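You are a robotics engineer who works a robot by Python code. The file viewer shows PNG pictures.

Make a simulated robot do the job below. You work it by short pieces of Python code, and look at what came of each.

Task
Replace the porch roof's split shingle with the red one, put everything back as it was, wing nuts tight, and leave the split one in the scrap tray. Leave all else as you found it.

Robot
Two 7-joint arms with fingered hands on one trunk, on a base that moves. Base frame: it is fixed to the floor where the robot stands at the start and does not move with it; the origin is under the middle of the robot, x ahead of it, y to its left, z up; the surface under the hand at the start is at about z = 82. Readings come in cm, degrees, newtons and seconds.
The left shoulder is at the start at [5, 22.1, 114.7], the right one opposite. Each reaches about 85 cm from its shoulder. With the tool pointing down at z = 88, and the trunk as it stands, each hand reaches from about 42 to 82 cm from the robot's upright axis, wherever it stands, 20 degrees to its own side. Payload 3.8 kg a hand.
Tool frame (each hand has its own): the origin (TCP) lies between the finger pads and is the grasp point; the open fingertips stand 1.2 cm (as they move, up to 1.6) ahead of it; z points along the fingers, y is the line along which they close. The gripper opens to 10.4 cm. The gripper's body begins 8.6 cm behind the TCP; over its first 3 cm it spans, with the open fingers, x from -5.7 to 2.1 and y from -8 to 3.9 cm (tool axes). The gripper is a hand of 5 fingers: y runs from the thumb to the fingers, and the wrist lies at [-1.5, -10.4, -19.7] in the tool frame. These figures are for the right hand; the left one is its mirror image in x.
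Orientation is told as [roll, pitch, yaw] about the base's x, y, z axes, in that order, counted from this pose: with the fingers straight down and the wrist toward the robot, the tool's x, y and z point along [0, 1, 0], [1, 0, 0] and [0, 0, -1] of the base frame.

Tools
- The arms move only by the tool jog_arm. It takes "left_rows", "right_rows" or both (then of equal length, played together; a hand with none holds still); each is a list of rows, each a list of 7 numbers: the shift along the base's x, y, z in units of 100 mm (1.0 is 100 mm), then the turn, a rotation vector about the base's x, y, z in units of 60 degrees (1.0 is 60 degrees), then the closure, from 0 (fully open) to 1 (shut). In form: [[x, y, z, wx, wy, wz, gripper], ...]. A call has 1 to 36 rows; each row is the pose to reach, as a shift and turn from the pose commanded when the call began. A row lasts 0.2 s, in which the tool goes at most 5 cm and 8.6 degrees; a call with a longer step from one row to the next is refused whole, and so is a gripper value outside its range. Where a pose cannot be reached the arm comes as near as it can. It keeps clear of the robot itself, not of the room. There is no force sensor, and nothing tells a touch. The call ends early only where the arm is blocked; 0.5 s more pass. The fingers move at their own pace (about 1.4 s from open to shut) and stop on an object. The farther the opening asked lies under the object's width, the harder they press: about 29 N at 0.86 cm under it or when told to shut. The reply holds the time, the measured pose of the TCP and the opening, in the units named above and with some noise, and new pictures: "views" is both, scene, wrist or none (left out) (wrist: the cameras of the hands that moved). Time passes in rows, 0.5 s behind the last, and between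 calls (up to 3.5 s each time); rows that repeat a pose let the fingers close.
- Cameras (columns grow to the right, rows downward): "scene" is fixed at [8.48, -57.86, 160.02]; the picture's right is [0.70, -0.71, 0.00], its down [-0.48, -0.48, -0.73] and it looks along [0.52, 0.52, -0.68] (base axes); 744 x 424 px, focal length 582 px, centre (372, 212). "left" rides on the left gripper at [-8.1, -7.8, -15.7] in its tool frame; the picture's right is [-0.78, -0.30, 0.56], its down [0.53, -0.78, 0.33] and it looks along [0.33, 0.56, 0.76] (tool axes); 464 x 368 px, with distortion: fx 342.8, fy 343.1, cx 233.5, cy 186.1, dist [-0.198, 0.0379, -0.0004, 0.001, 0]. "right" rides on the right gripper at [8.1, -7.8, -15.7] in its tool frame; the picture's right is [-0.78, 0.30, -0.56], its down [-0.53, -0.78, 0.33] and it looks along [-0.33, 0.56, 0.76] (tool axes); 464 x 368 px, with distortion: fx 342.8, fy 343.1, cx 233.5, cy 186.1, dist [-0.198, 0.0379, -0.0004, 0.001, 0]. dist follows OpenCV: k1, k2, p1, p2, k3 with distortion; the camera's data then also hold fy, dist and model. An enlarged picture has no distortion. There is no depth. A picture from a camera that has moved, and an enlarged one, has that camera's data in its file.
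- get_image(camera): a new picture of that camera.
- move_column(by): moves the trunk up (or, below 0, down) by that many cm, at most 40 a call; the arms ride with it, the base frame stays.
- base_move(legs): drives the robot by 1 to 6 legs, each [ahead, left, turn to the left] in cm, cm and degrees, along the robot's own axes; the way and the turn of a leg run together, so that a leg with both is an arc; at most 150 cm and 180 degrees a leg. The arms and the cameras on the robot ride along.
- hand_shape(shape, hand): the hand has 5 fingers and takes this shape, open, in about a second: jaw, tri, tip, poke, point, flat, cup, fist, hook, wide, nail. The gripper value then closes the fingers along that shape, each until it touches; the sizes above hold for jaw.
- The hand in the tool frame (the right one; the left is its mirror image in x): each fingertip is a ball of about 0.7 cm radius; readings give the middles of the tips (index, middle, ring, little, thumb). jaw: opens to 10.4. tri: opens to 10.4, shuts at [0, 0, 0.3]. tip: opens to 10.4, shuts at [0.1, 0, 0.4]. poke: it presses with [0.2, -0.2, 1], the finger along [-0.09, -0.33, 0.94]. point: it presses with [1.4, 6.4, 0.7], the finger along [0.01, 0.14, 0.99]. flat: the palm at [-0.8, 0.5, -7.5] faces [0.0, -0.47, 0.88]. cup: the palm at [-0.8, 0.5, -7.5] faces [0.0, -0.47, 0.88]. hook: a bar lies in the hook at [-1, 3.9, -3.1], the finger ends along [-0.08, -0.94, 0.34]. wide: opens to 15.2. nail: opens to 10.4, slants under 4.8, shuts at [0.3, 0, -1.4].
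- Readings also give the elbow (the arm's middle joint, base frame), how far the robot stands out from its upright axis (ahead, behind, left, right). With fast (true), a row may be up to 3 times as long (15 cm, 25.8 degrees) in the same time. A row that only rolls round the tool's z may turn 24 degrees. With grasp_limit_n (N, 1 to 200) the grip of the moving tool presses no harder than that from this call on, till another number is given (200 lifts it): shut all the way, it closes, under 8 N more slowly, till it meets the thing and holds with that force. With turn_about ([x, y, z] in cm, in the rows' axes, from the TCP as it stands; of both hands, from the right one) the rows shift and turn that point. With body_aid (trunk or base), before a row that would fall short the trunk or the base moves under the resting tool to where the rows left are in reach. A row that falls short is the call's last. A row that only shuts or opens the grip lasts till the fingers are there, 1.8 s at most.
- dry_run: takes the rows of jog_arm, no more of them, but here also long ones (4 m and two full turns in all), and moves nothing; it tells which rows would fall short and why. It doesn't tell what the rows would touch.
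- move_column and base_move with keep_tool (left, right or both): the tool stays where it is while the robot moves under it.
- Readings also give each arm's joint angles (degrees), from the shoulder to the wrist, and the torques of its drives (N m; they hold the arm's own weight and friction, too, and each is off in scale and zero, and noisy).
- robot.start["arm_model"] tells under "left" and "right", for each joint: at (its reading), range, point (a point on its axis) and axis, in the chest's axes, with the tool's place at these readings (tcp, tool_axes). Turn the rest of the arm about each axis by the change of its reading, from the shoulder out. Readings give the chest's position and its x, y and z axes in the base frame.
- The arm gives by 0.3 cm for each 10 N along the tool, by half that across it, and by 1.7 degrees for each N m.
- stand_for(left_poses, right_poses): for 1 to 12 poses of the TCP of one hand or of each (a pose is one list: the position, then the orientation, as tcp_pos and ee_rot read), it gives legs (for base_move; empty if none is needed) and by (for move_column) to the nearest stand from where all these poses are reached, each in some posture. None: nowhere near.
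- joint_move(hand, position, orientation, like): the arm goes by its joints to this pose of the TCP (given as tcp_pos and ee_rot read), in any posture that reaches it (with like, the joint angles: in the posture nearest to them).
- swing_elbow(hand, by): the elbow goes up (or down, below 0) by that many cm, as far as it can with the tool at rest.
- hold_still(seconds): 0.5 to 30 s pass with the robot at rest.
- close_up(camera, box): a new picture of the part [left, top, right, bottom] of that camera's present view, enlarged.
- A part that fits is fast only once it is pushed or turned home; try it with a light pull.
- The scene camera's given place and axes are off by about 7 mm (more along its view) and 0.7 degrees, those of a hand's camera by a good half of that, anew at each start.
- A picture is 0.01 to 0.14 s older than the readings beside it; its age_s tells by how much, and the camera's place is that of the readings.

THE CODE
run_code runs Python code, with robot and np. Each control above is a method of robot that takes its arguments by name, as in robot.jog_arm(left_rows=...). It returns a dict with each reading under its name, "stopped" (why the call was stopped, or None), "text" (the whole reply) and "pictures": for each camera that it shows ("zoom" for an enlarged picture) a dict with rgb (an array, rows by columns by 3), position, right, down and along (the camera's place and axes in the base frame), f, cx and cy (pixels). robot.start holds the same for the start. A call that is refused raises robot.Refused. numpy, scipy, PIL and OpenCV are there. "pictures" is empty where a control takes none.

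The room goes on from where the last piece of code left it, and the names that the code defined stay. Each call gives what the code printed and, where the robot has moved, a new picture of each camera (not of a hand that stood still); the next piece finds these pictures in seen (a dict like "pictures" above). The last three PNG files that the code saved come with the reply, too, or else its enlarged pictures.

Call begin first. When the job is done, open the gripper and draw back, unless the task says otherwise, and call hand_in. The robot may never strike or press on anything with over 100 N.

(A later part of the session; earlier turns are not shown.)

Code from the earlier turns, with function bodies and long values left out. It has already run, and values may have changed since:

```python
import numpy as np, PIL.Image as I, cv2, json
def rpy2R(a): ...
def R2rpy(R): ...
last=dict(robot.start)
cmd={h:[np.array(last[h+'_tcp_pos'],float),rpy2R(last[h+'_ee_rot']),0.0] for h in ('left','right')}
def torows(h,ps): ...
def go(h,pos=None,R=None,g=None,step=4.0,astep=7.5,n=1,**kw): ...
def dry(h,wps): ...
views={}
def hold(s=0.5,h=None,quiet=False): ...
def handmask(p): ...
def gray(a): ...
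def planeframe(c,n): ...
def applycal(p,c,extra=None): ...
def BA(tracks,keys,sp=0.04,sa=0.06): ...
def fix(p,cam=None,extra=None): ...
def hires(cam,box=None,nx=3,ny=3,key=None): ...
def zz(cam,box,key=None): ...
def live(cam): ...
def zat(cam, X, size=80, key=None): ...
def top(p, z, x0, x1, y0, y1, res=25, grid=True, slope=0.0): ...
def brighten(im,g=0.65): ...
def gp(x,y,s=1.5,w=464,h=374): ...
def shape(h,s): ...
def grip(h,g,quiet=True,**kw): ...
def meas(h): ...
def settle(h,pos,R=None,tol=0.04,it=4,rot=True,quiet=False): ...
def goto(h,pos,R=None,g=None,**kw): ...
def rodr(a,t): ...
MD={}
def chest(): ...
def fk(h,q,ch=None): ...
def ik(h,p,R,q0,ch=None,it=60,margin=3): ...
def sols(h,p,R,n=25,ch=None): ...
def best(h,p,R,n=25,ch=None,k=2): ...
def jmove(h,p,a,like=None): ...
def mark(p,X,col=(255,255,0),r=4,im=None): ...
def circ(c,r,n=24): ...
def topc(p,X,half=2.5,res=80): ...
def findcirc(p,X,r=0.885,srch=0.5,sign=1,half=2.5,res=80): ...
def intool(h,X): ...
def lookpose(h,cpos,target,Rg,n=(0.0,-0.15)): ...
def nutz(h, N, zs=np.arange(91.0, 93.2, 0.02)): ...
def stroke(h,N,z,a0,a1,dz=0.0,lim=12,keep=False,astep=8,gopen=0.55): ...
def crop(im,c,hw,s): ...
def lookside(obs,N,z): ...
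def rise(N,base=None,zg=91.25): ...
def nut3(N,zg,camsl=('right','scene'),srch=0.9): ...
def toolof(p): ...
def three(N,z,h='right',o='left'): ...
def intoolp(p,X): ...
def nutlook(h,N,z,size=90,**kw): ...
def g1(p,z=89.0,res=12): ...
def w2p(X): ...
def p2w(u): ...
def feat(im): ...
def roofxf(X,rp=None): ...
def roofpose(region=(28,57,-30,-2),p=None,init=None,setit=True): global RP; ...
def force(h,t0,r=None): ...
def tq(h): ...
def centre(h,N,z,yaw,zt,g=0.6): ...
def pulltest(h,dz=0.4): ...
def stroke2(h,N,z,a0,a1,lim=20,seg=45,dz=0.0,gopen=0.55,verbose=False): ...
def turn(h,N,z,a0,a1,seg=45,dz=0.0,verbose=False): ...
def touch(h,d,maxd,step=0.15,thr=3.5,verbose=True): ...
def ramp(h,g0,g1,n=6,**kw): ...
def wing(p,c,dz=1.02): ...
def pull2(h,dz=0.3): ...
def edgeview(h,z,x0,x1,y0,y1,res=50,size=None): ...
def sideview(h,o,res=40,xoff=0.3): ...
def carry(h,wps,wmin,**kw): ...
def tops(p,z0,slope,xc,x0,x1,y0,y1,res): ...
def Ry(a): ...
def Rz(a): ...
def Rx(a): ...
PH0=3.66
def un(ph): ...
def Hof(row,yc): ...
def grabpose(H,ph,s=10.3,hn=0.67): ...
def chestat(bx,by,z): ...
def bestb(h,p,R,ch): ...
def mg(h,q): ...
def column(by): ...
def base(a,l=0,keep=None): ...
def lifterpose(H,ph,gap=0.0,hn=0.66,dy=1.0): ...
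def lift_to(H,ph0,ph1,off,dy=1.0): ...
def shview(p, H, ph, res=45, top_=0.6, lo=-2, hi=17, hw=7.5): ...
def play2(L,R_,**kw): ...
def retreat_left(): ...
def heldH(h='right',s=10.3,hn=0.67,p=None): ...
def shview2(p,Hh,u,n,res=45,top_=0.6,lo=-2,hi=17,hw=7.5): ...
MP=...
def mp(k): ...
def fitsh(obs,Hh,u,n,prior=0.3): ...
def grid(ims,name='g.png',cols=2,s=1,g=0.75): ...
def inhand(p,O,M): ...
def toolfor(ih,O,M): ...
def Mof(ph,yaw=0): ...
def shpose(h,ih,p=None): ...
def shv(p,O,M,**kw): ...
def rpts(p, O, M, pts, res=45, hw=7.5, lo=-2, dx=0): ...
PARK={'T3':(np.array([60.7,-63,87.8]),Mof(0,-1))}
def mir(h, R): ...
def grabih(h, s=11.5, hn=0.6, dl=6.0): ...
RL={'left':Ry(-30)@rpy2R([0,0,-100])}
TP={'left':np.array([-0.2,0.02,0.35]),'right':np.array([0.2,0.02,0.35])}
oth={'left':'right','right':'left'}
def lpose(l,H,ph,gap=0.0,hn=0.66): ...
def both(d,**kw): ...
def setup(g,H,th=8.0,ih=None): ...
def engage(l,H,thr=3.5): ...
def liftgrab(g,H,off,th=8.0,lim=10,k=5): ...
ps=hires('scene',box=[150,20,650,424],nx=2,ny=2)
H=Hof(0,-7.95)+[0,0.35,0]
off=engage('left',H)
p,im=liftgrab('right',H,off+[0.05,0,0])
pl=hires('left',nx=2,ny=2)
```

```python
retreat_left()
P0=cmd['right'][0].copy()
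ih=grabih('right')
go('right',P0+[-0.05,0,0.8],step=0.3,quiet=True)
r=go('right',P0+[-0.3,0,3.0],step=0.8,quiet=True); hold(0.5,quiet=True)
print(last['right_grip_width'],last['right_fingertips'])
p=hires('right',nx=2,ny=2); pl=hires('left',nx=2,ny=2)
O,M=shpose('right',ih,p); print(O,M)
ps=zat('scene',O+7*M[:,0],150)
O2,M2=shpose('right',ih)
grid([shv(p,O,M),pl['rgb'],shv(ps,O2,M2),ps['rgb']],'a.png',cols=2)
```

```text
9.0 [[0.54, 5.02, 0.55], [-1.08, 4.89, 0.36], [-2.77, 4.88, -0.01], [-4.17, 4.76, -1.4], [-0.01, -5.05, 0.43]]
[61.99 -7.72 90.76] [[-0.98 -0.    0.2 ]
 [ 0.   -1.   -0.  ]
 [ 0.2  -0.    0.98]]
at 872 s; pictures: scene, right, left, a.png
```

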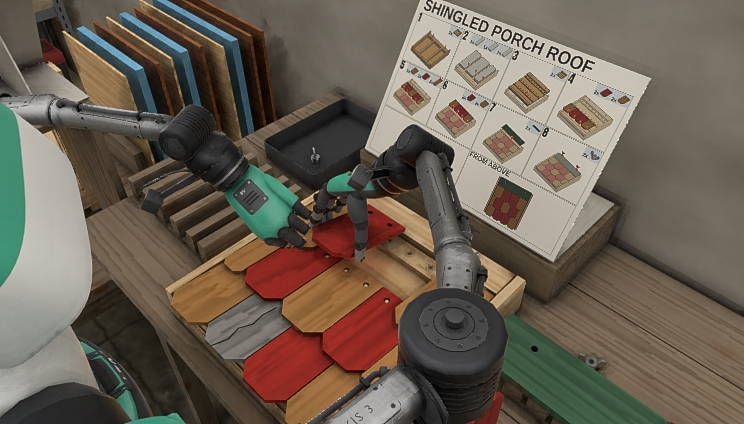

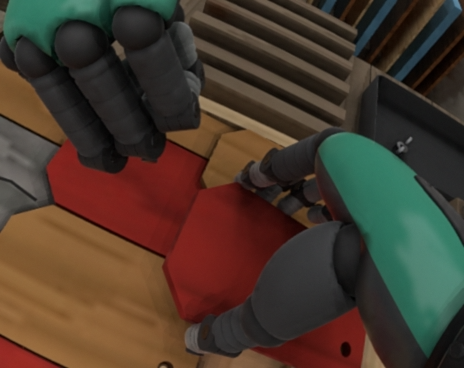

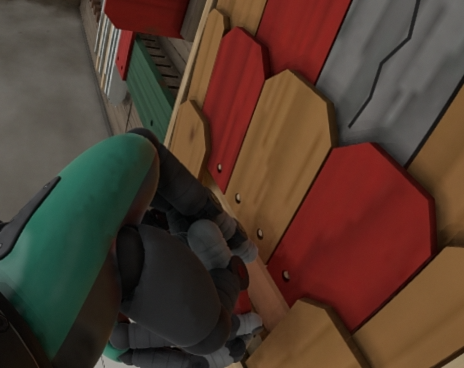

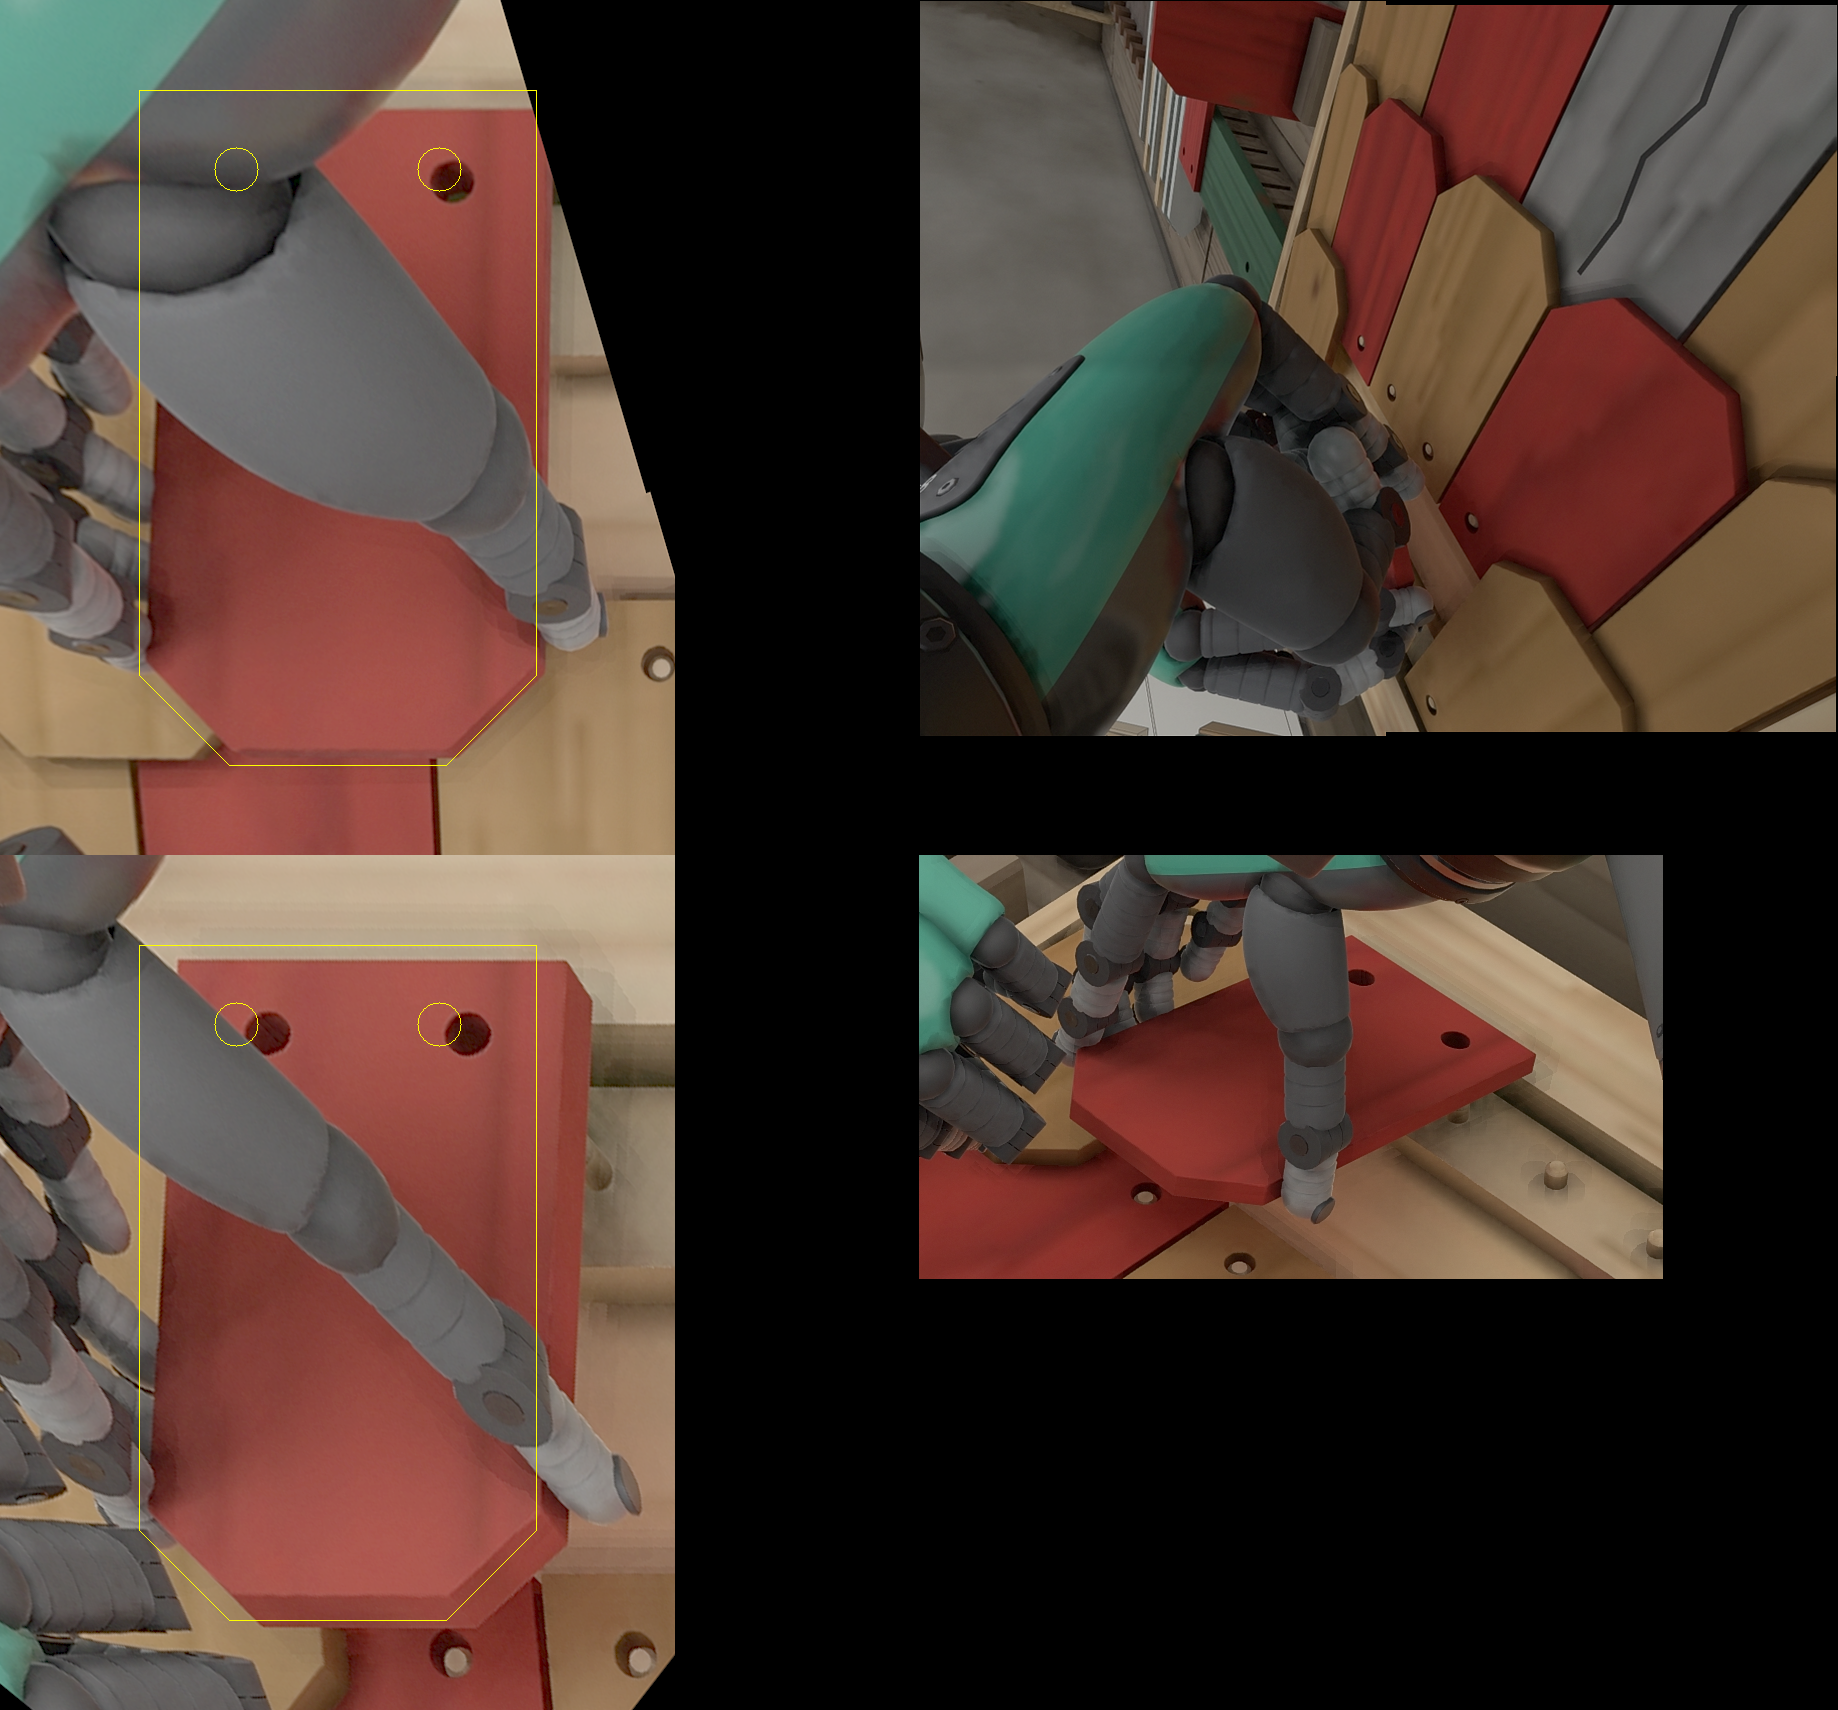

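```python
print(MP)
a=rpts(p,O,M,{'or':(451,181),'tl':(240,748),'sl':(148,658)})
b=rpts(ps,O2,M2,{'hl':(178,106),'hr':(567,107),'or':(467,178),'ol':(268,177),'tl':(241,740),'tr':(447,739),'sl':(150,651)})
Of,Mf=fitsh([(p,a),(ps,b)],O,M[:,0],M[:,2])
ihT2=inhand(p,Of,Mf); print(Of,Mf,ihT2)
grid([shv(p,Of,Mf),shv(ps,Of,Mf)],'a.png')
```

```text
{'hl': (0, -4.4), 'hr': (0, 4.4), 'sl': (13, -4.4), 'sr': (13, 4.4), 'tl': (15, -2.4), 'tr': (15, 2.4), 'ol': (1.75, -2.25), 'or': (1.75, 2.25)}
shift (to tail, right, up) [-0.37  0.13 -0.15] turn (roll, pitch+ = tail down, yaw) [ 0.02 -3.    0.45] res [0.07 0.11 0.04 0.03 0.05 0.05 0.04 0.06 0.13 0.06]
[62.18 -7.77 90.03] [[-0.97  0.01  0.25]
 [-0.01 -1.   -0.  ]
 [ 0.25 -0.    0.97]] (array([-11.91,  -0.05,   0.03]), array([[ 1.  , -0.01,  0.05],
       [-0.01, -1.  ,  0.  ],
       [ 0.05, -0.  , -1.  ]]))
at 872 s; pictures: a.png
```

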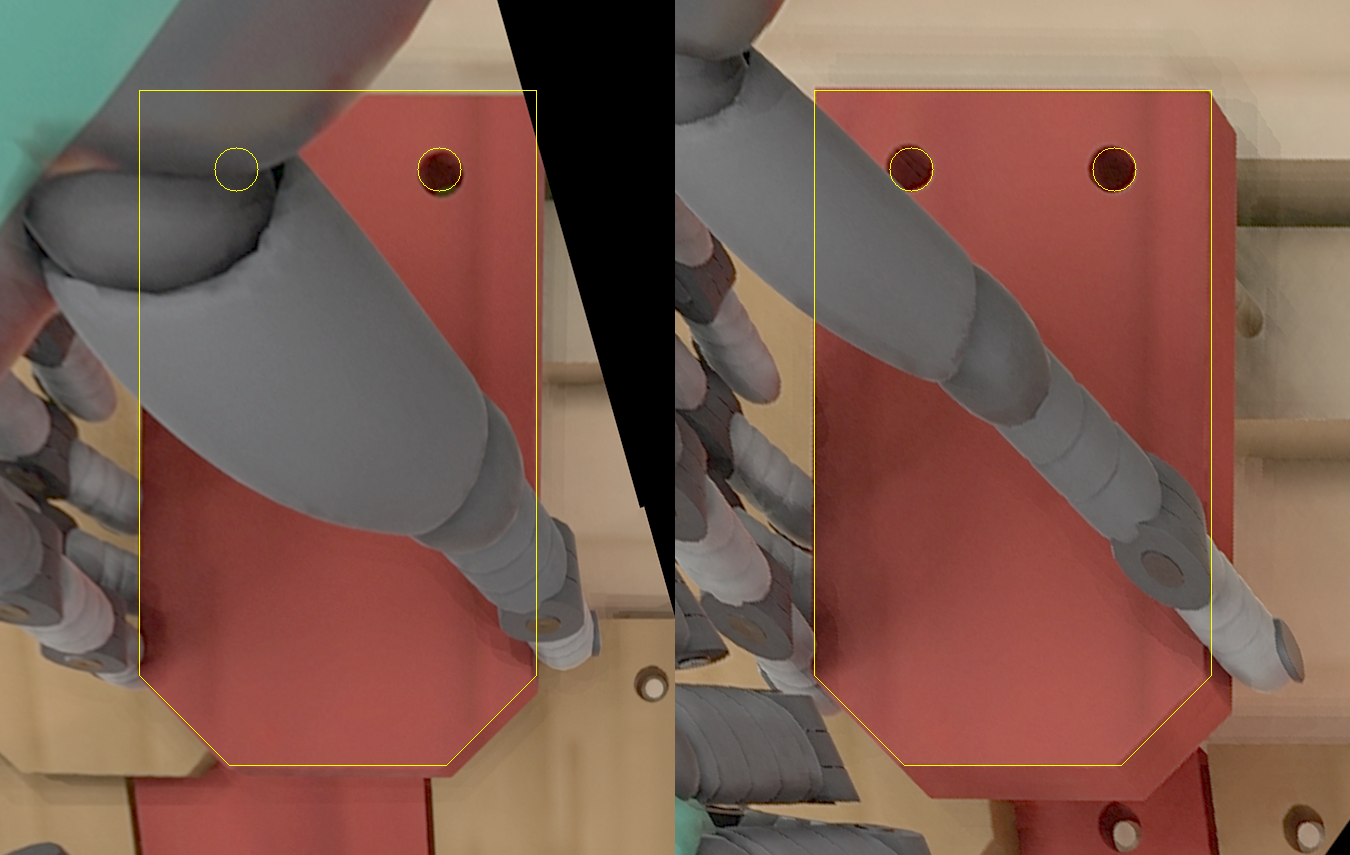

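```python
go('left',cmd['left'][0]+[-2,6,4],quiet=True)
def shgo(h,ih,O,M,**kw):
    P,R=toolfor(ih,np.array(O,float),M); return go(h,P,R,quiet=True,**kw)
wps=[toolfor(ihT2,np.array(O_,float),Mof(ph)) for O_,ph in [((62.2,-7.8,95),12),((63,-25,100.5),6),((63,-40,100.5),4),((63,-51,100.5),3),((61.2,-51,93),3),((60.7,-51,89.2),2)]]
print(dry('right',wps))
ok=carry('right',wps,8.5,step=3)
hold(0.5,quiet=True)
p=hires('right',nx=2,ny=2); O,M=shpose('right',ihT2,p); print(O,M)
ps=zat('scene',O+7*M[:,0],170)
grid([p['rgb'],shv(p,O,M),ps['rgb']],'a.png')
```

```text
every row is in reach
right fingertips at the last pose, as now bent (base frame): [[48.2, -45.9, 90.0], [49.9, -46.0, 89.9], [51.6, -46.1, 90.2], [53.2, -46.3, 91.4], [48.7, -56.0, 90.0]]
carried [ 48.87 -50.93  90.4 ] [5.0, -0.1, 89.7] 9.1
[ 60.6  -50.99  89.45] [[-1.    0.    0.03]
 [-0.   -1.    0.  ]
 [ 0.03 -0.    1.  ]]
at 881 s; pictures: scene, right, left, a.png
```

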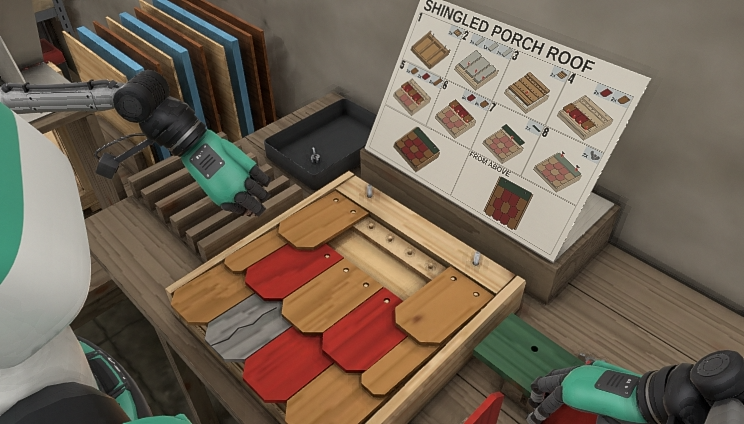

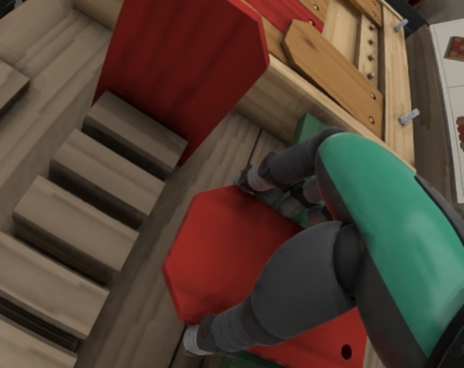

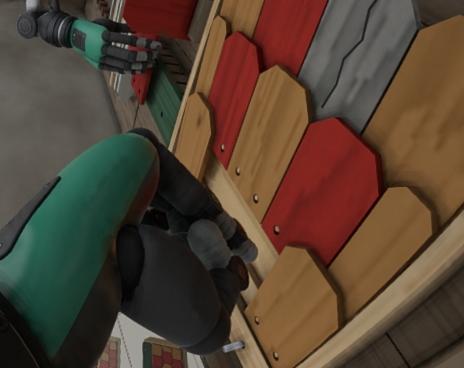

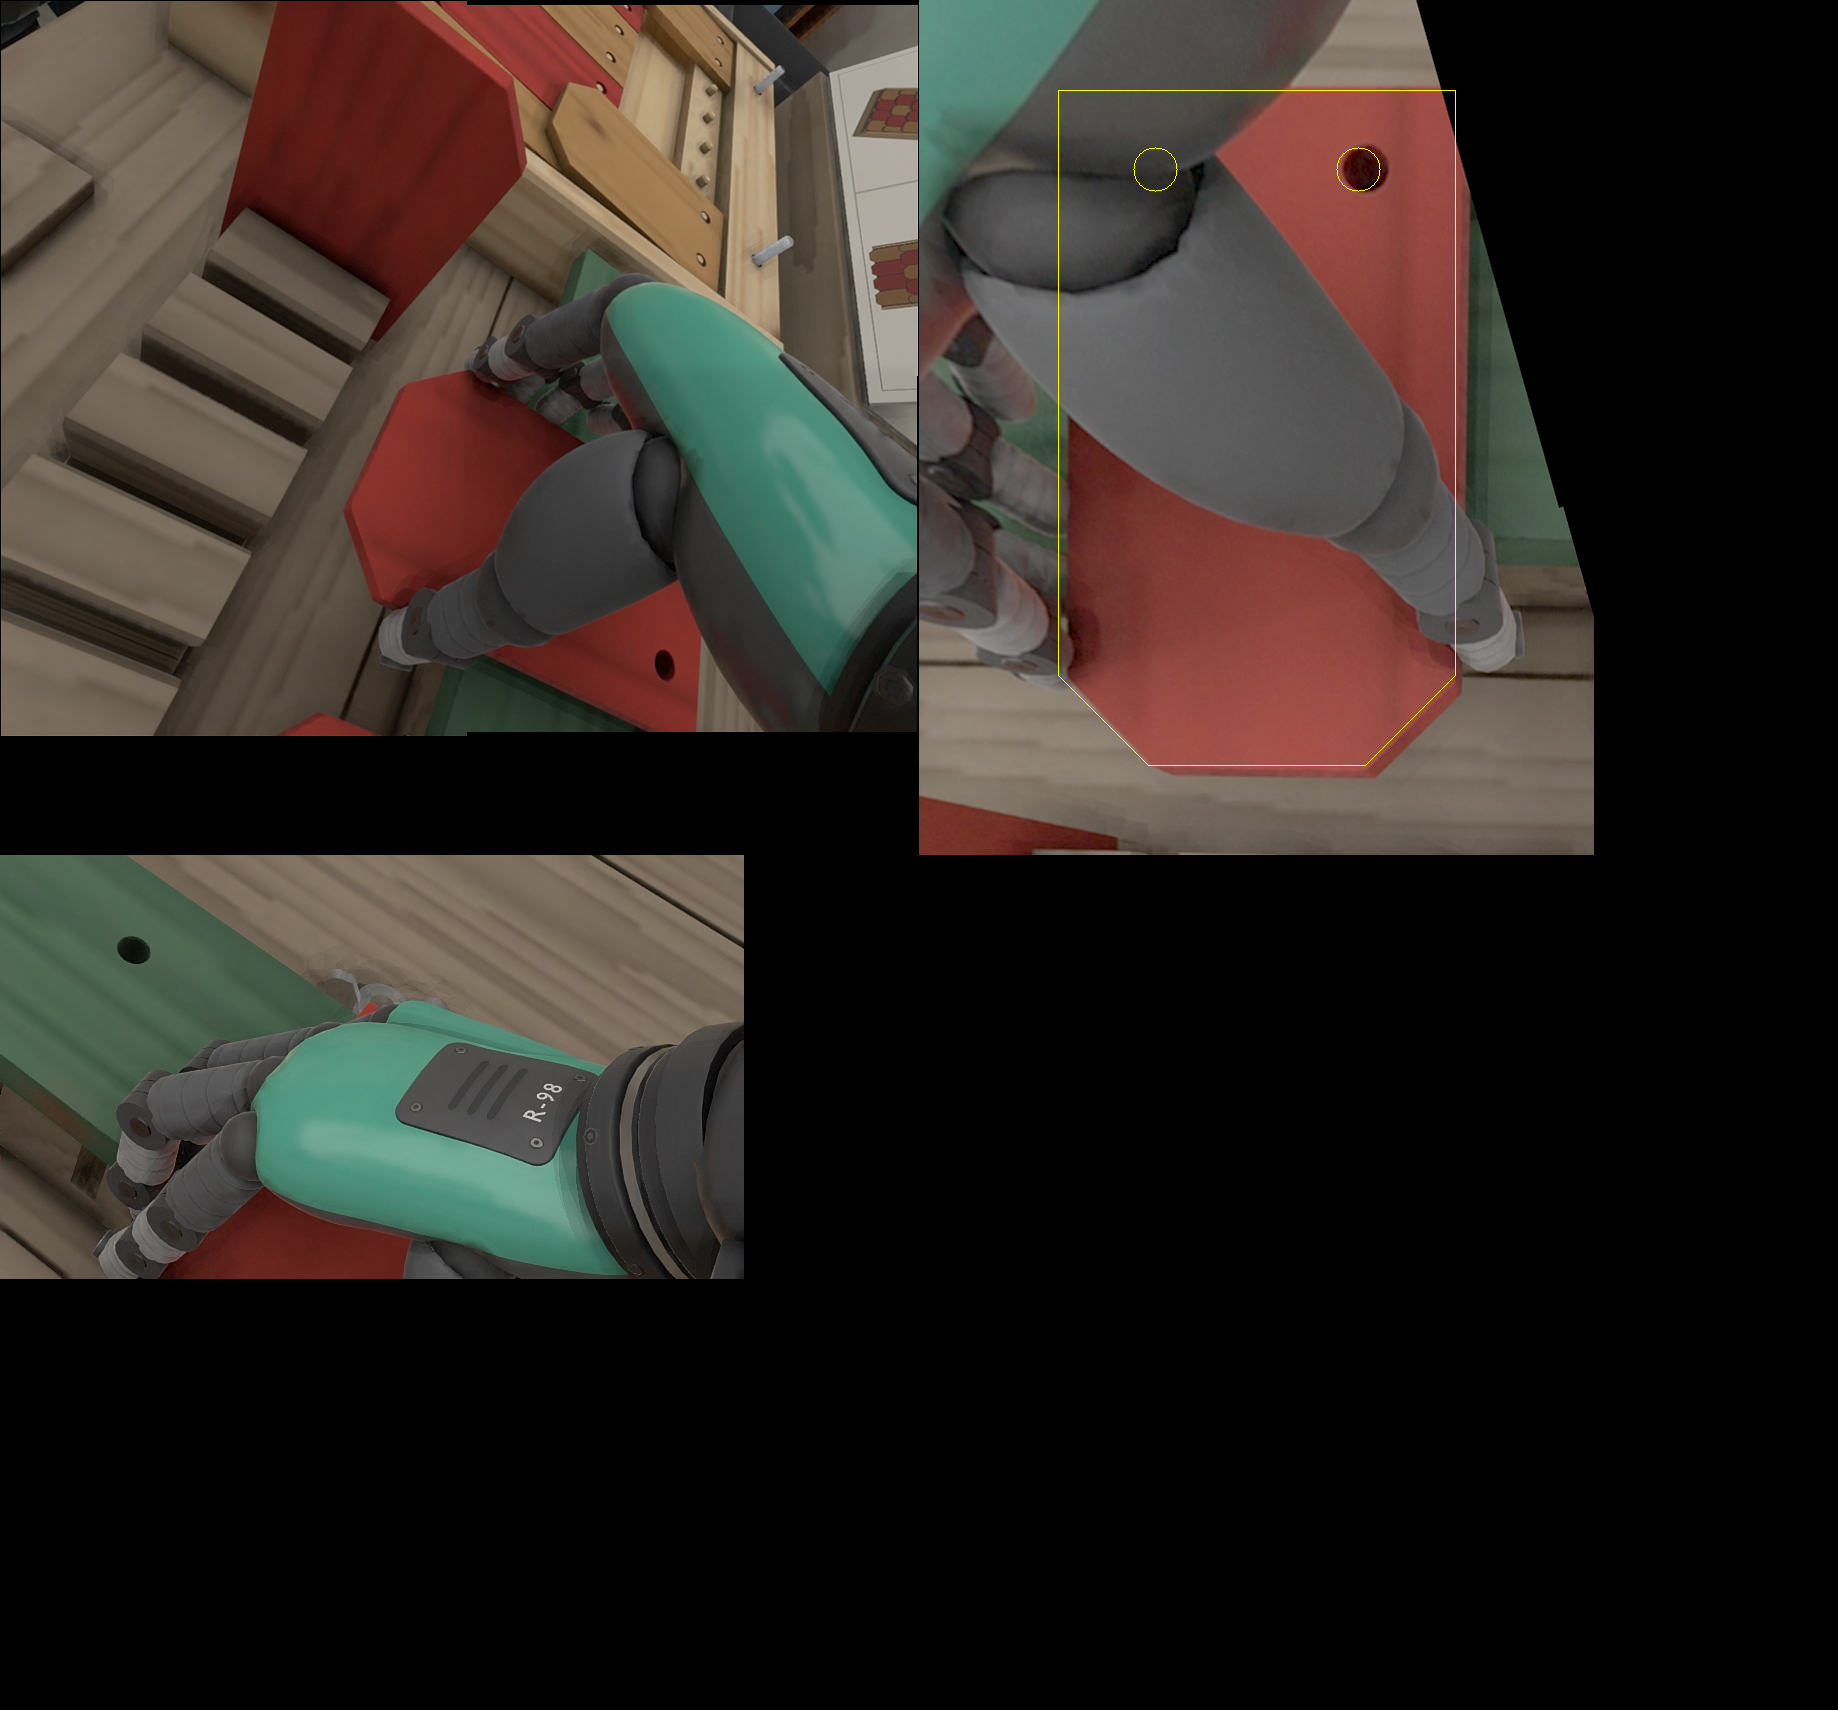

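```python
shgo('right',ihT2,(60.7,-51,88.2),Mof(1.0),step=0.5)
t0=tq('right')
for z in (87.95,87.8,87.7):
    shgo('right',ihT2,(60.7,-51,z),Mof(0.3),step=0.3); print(z,force('right',t0),meas('right')[0]-cmd['right'][0])
grip('right',0.0); hold(0.5,quiet=True)
p=hires('right',nx=2,ny=2); O=np.array([60.7,-51,87.8]); M=Mof(0); im1=shv(p,O,M)
Pp=cmd['right'][0].copy()
go('right',Pp+[0.5,0,6],step=1.5,quiet=True); hold(0.5,quiet=True)
p=hires('right',nx=2,ny=2)
PARK['T2']=(O,M); print(Pp,R2rpy(cmd['right'][1]))
grid([im1,shv(p,O,M),p['rgb']],'a.png')
```

```text
87.95 [-0.7  -1.05 -1.05] [-0.03 -0.14  0.09]
87.8 [ 0.67 -0.7  -1.87] [-0.17 -0.23  0.22]
87.7 [ 0.53 -0.28 -1.55] [-0.07 -0.15  0.17]
[ 48.82 -50.85  88.42] [ 3.3  -0.03 89.55]
at 894 s; pictures: scene, right, a.png
```

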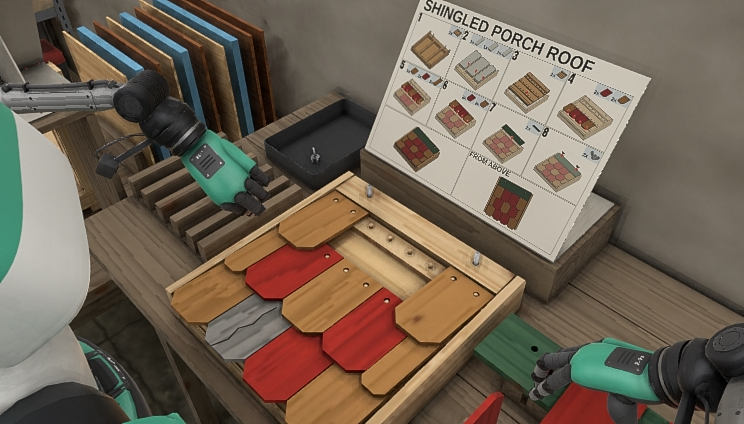

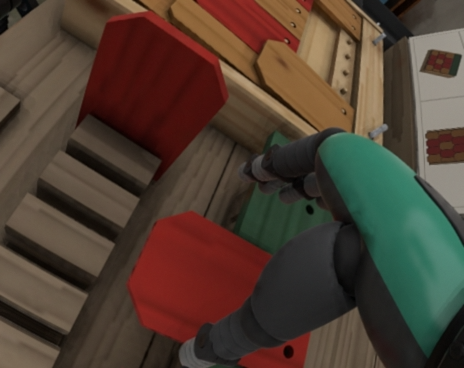

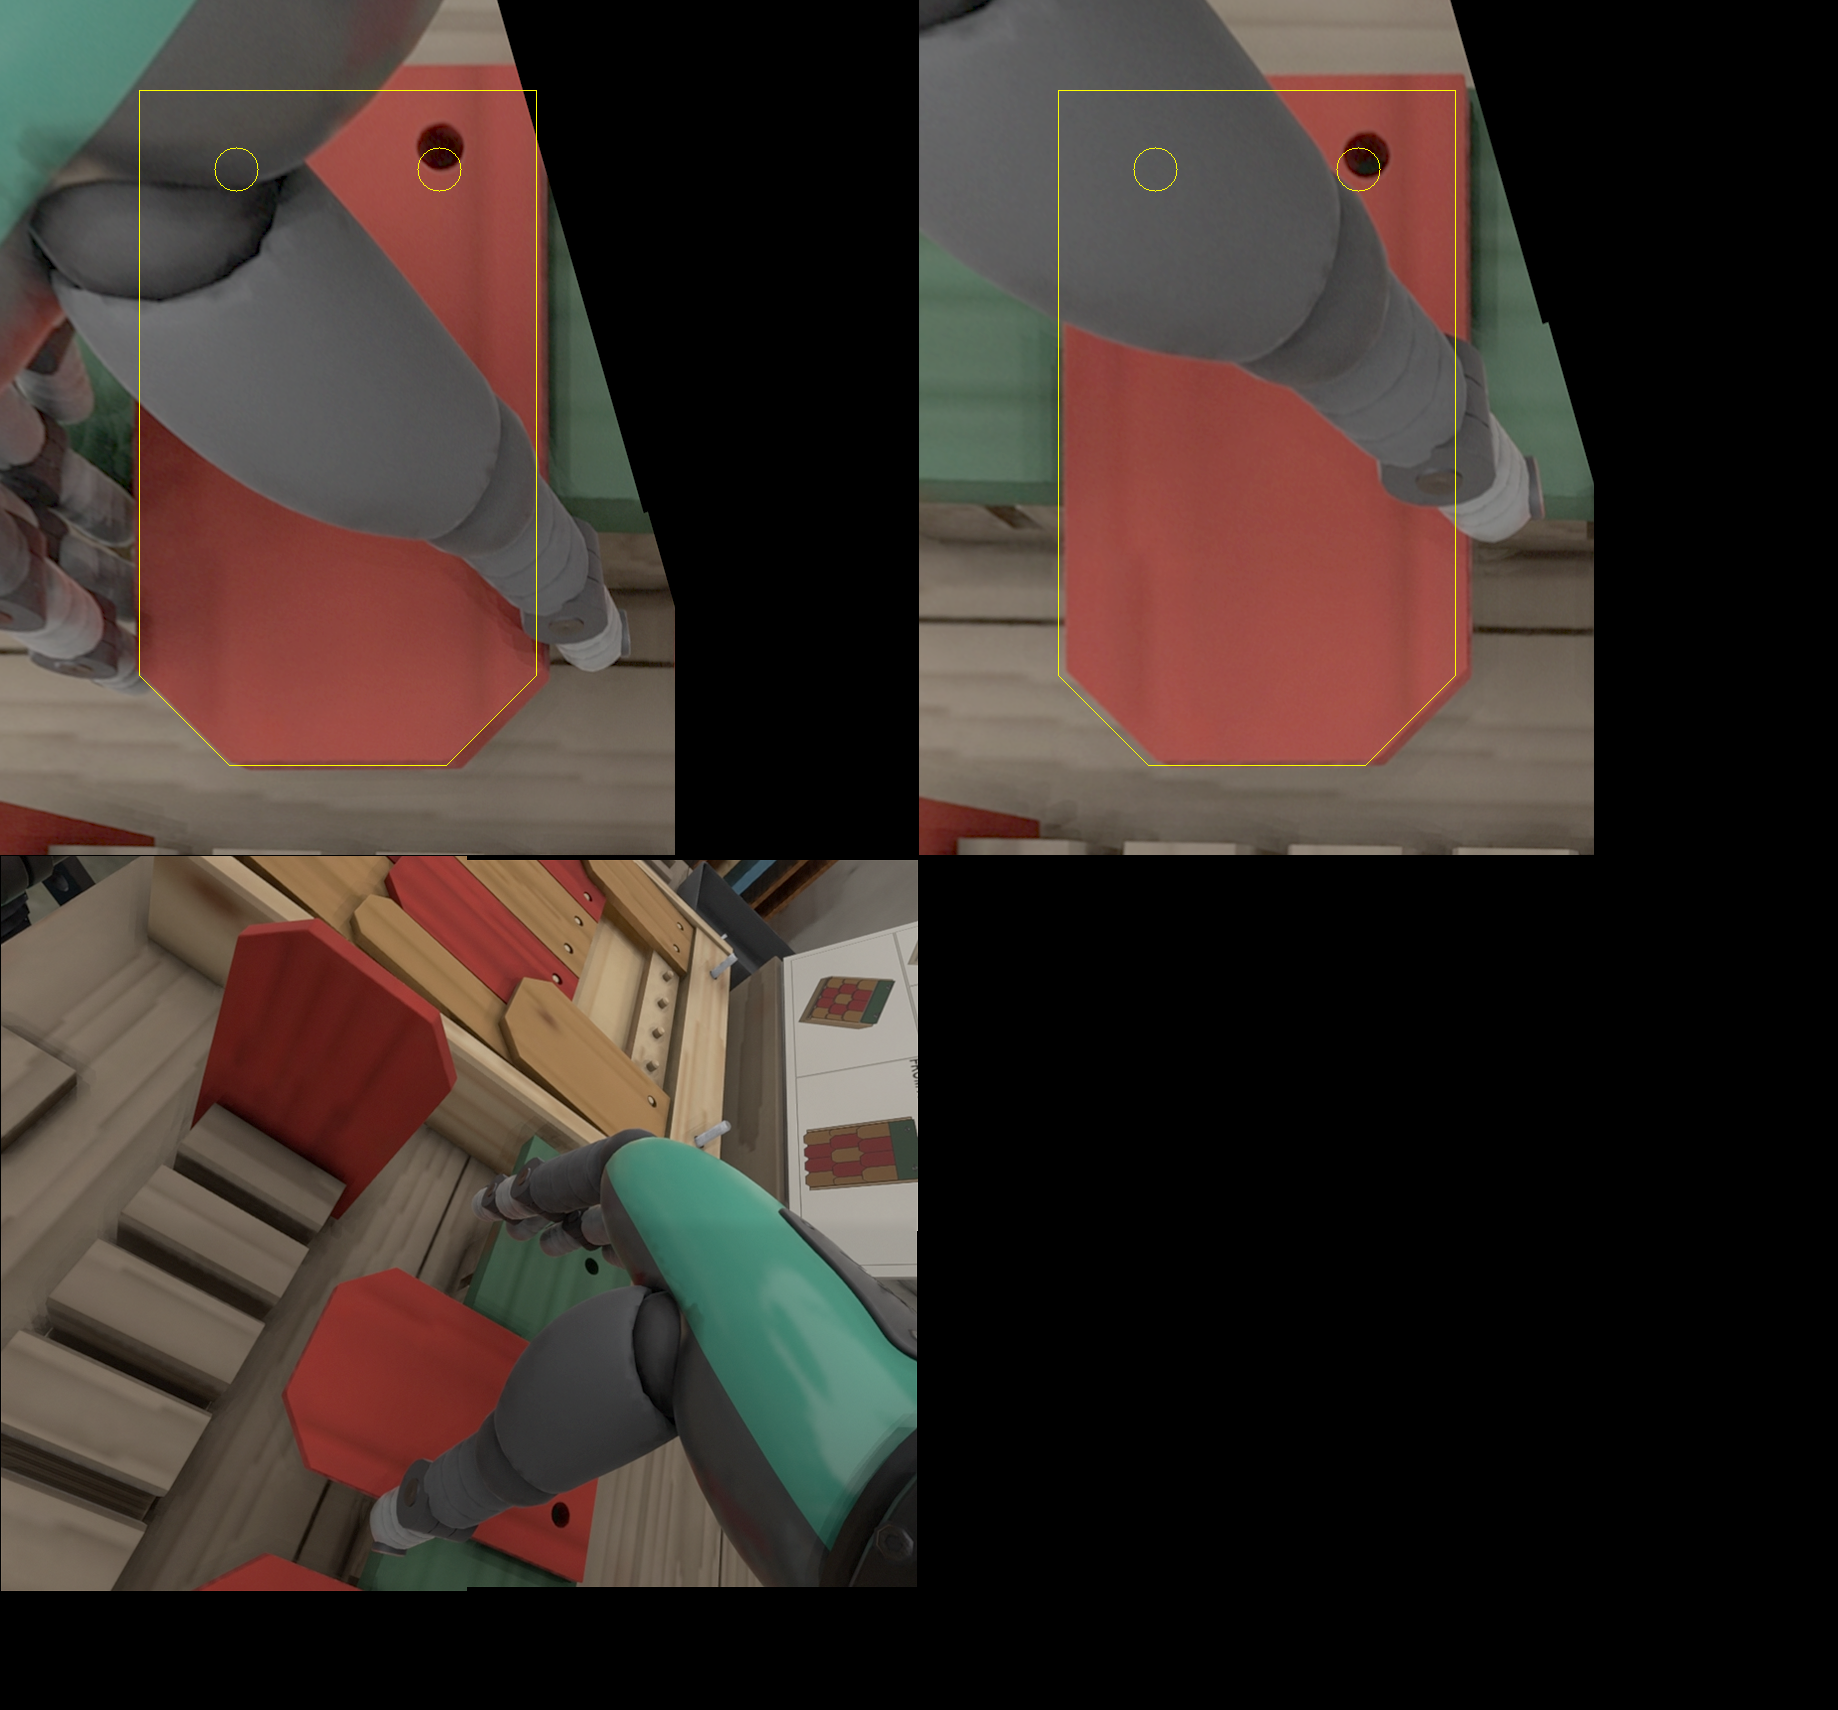

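```python
REG={'T2':(np.array([48.82,-50.85,88.42]),rpy2R([3.3,-0.03,89.55]))}
print(TP, last['left_elbow'],last['right_elbow'],last['left_joint angles'],last['right_joint angles'])
print(list(views.keys()))
```

```text
{'left': array([-0.2 ,  0.02,  0.35]), 'right': array([0.2 , 0.02, 0.35])} [12.42, 34.98, 115.33] [18.99, -63.17, 114.89] [96.3, 81.7, -82.6, 132.6, 103.7, -53.5, -61.9] [94.4, 67.8, -87.9, 76.9, 126.2, -86.2, -81.1]
['r1', 'r2', 'r3', 'r6', 'r4', 'r5', 'r7', 's0', 'l1', 'l2', 'l3', 'l4', 'l5', 'l6', 'k1', 'k2', 'n1', 'n2', 'n3', 'n4', 'sh_tri', 'shs_tri', 'sh_tip', 'shs_tip', 'sh_nail', 'shs_nail', 'sh_jaw', 'shs_jaw', 'sb', 'lb', 'rb', 'lt', 's1', 'g_r', 'g_l', 'ridge_in_hand0', 'g_s', 'h_r', 'h_l', 'h_s', 'pg_r', 'pg_l', 'pk', 'pkT3']
at 894 s; pictures: none, as the robot has not moved
```

```python
ihL=grabih('left')
def elb(h,O,M,ih,ch=None):
    P,R=toolfor(ih,np.array(O,float),M); out=[]
    for q0 in ([100,60,-80,100,120,-60,-40],[70,60,-50,110,100,-70,-50],[120,70,-110,110,130,-50,-40],[50,50,-30,110,90,-80,-60]):
        q,e=ik(h,P,R,q0,ch,it=40,margin=5)
        if e<0.1: out.append((np.round(fk(h,q,ch)[2][3]),np.round(q)))
    return out
print(MD['left']['rng'].T)
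for O_,M_ in [(Hof(0,1.1),Mof(11.7)),((59,24.6,86.5),Mof(0)),((59,24.6,86.5),Mof(0,-25)),((59,14.7,86.5),Mof(0)),((50,24.6,86.5),Mof(0))]:
    print(O_); 
    for o in elb('left',O_,M_,ihL): print('   ',*o)
ps=hires('scene',box=[0,0,400,300],nx=2,ny=2)
grid([ps['rgb'],top(ps,86.5,30,66,4,46,res=22)],'a.png',cols=2)
```

```text
[[ -66.  -23. -147.    2. -164. -115. -172.]
 [ 170.  147.  147.  144.  164.  115.  172.]]
[62.31  1.1  87.74]
    [ 28.  24. 112.] [ 90.  43. -89.  71. 127. -82. -61.]
    [ 28.  23. 107.] [ 73.  40. -60.  71. 108. -92. -55.]
    [ 29.  24. 117.] [ 104.   41. -112.   71.  143.  -75.  -68.]
    [ 28.  21. 103.] [  64.   34.  -43.   71.   96. -100.  -54.]
(59, 24.6, 86.5)
    [ 19.  32. 112.] [ 84.  68. -86.  69. 126. -86. -92.]
    [ 18.  32. 108.] [ 61.  64. -52.  69. 112. -94. -88.]
    [ 20.  32. 116.] [ 104.   66. -115.   69.  137.  -81.  -97.]
    [ 19.  30. 105.] [  50.   58.  -30.   69.   99. -102.  -86.]
(59, 24.6, 86.5)
    [ 25.  28. 112.] [  86.   53.  -87.   41.  117. -107. -123.]
    [ 25.  28. 110.] [  81.   52.  -75.   41.  109. -110. -122.]
    [ 26.  28. 114.] [  98.   51. -114.   41.  134. -102. -127.]
    [ 25.  28. 110.] [  81.   52.  -75.   41.  109. -110. -122.]
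(59, 14.7, 86.5)
    [ 19.  32. 112.] [ 84.  66. -87.  84. 124. -76. -78.]
    [ 19.  31. 107.] [ 60.  63. -54.  84. 111. -85. -74.]
    [ 20.  32. 116.] [ 105.   65. -115.   84.  135.  -70.  -83.]
    [ 19.  30. 103.] [ 46.  55. -32.  84.  99. -94. -71.]
(50, 24.6, 86.5)
    [ 10.  35. 114.] [ 82.  86. -88.  92. 126. -81. -90.]
    [ 10.  35. 113.] [ 47.  85. -50.  92. 124. -83. -88.]
    [ 10.  35. 115.] [ 110.   86. -117.   92.  128.  -79.  -91.]
    [  9.  35. 109.] [ 17.  78. -14.  92. 116. -89. -85.]
at 897 s; pictures: a.png
```

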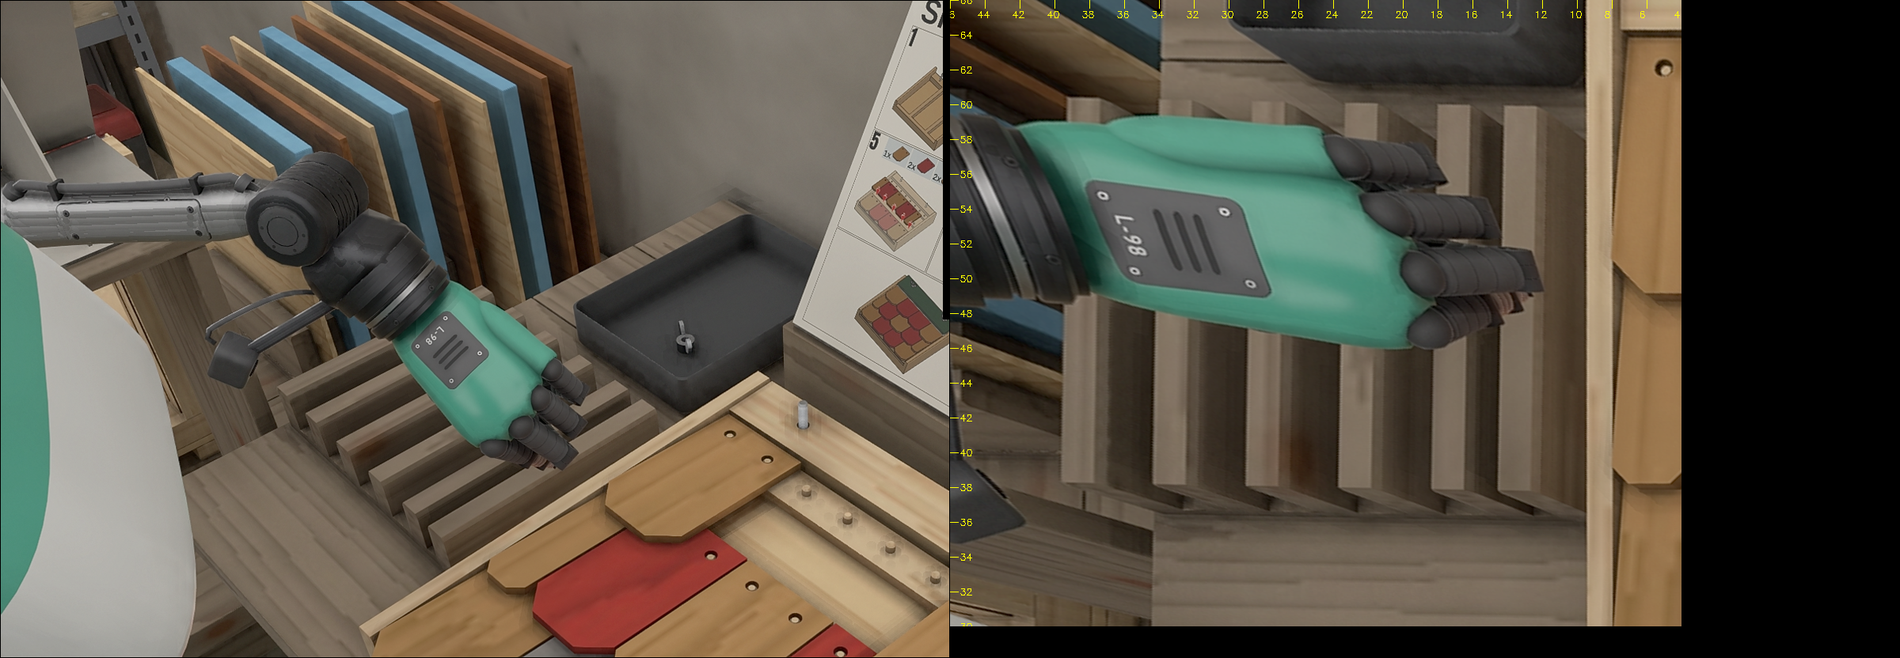

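```python
H=Hof(0,1.1)
P=lpose('right',H,PH0)
for q0 in ([100,60,-80,100,120,-60,-40],[70,60,-50,110,100,-70,-50],[120,70,-110,110,130,-50,-40]):
    q,e=ik('right',P,RL['right'],q0,it=40,margin=5); print(np.round(q),round(e,2),np.round(fk('right',q)[2][3]))
Pg,Rg=toolfor(ihL,H,Mof(PH0+8))
print(dry('left',[(Pg+[0,6,10],Rg),(Pg,Rg)]))
print(dry('right',[((52,-50,104),),] if False else [((52,-50,104),None),((48,-25,103),None),(P+[-2,-10,8],RL['right']),(P,RL['right'])]))
```

```text
[  99.   13. -102.   99.   65.  -41.  -11.] 0.0 [ 34. -42. 115.]
[ 73.  13. -77.  99.  53. -60. -26.] 0.0 [ 32. -42. 104.]
[ 121.    4. -124.   99.   73.  -21.    4.] 0.0 [ 33. -37. 125.]
every row is in reach
left fingertips at the last pose, as now bent (base frame): [[50.9, 1.1, 90.4], [53.5, 1.4, 94.8], [55.3, 1.9, 95.1], [56.6, 1.9, 95.4], [51.9, 1.4, 94.7]]
every row is in reach
right fingertips at the last pose, as now bent (base frame): [[45.4, 5.5, 88.9], [46.9, 6.0, 89.6], [48.1, 6.4, 90.6], [48.5, 6.4, 93.2], [47.7, -5.8, 90.3]]
at 899 s; pictures: scene
```

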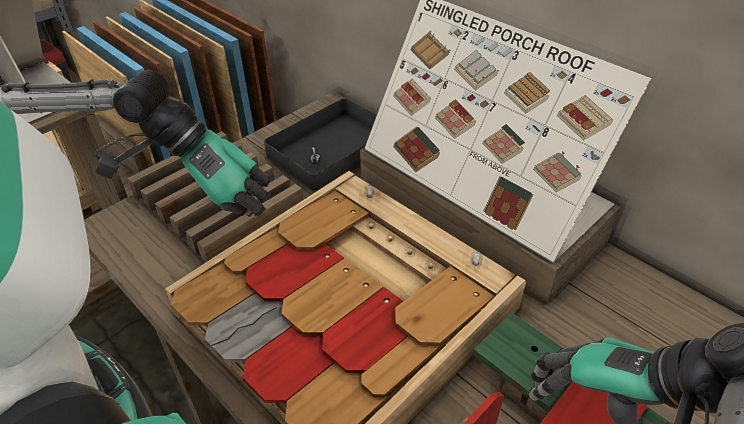

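```python
go('left',(47,12,100),quiet=True); shape('left','jaw')
go('left',Pg+[1,3,10],Rg,g=0.0,quiet=True)
go('right',(52,-50,104),quiet=True); go('right',(48,-28,104),quiet=True)
shape('right','poke')
go('right',P+[-3,-12,9],RL['right'],g=1.0,quiet=True); hold(1.0)
pl=hires('left',nx=2,ny=2); pr=hires('right',nx=2,ny=2)
grid([pl['rgb'],shv(pl,H,Mof(PH0)),pr['rgb'],shv(pr,H,Mof(PH0))],'a.png')
```

```text
left pos [52.12, 4.08, 100.69] rot [-17.5, -0.1, -89.9] w 10.17 q [99.6, 44.5, -86.3, 68.2, 129.9, -92.5, -57.4] err [-0.05 -0.02  0.04] t 913.2
right pos [43.75, -11.98, 99.0] rot [-29.5, 4.9, 98.9] w 0.0 q [108.6, 40.0, -96.0, 122.8, 79.9, -47.4, -20.5] err [ 0.07 -0.1   0.2 ] t 913.2
at 913 s; pictures: scene, right, left, a.png
```

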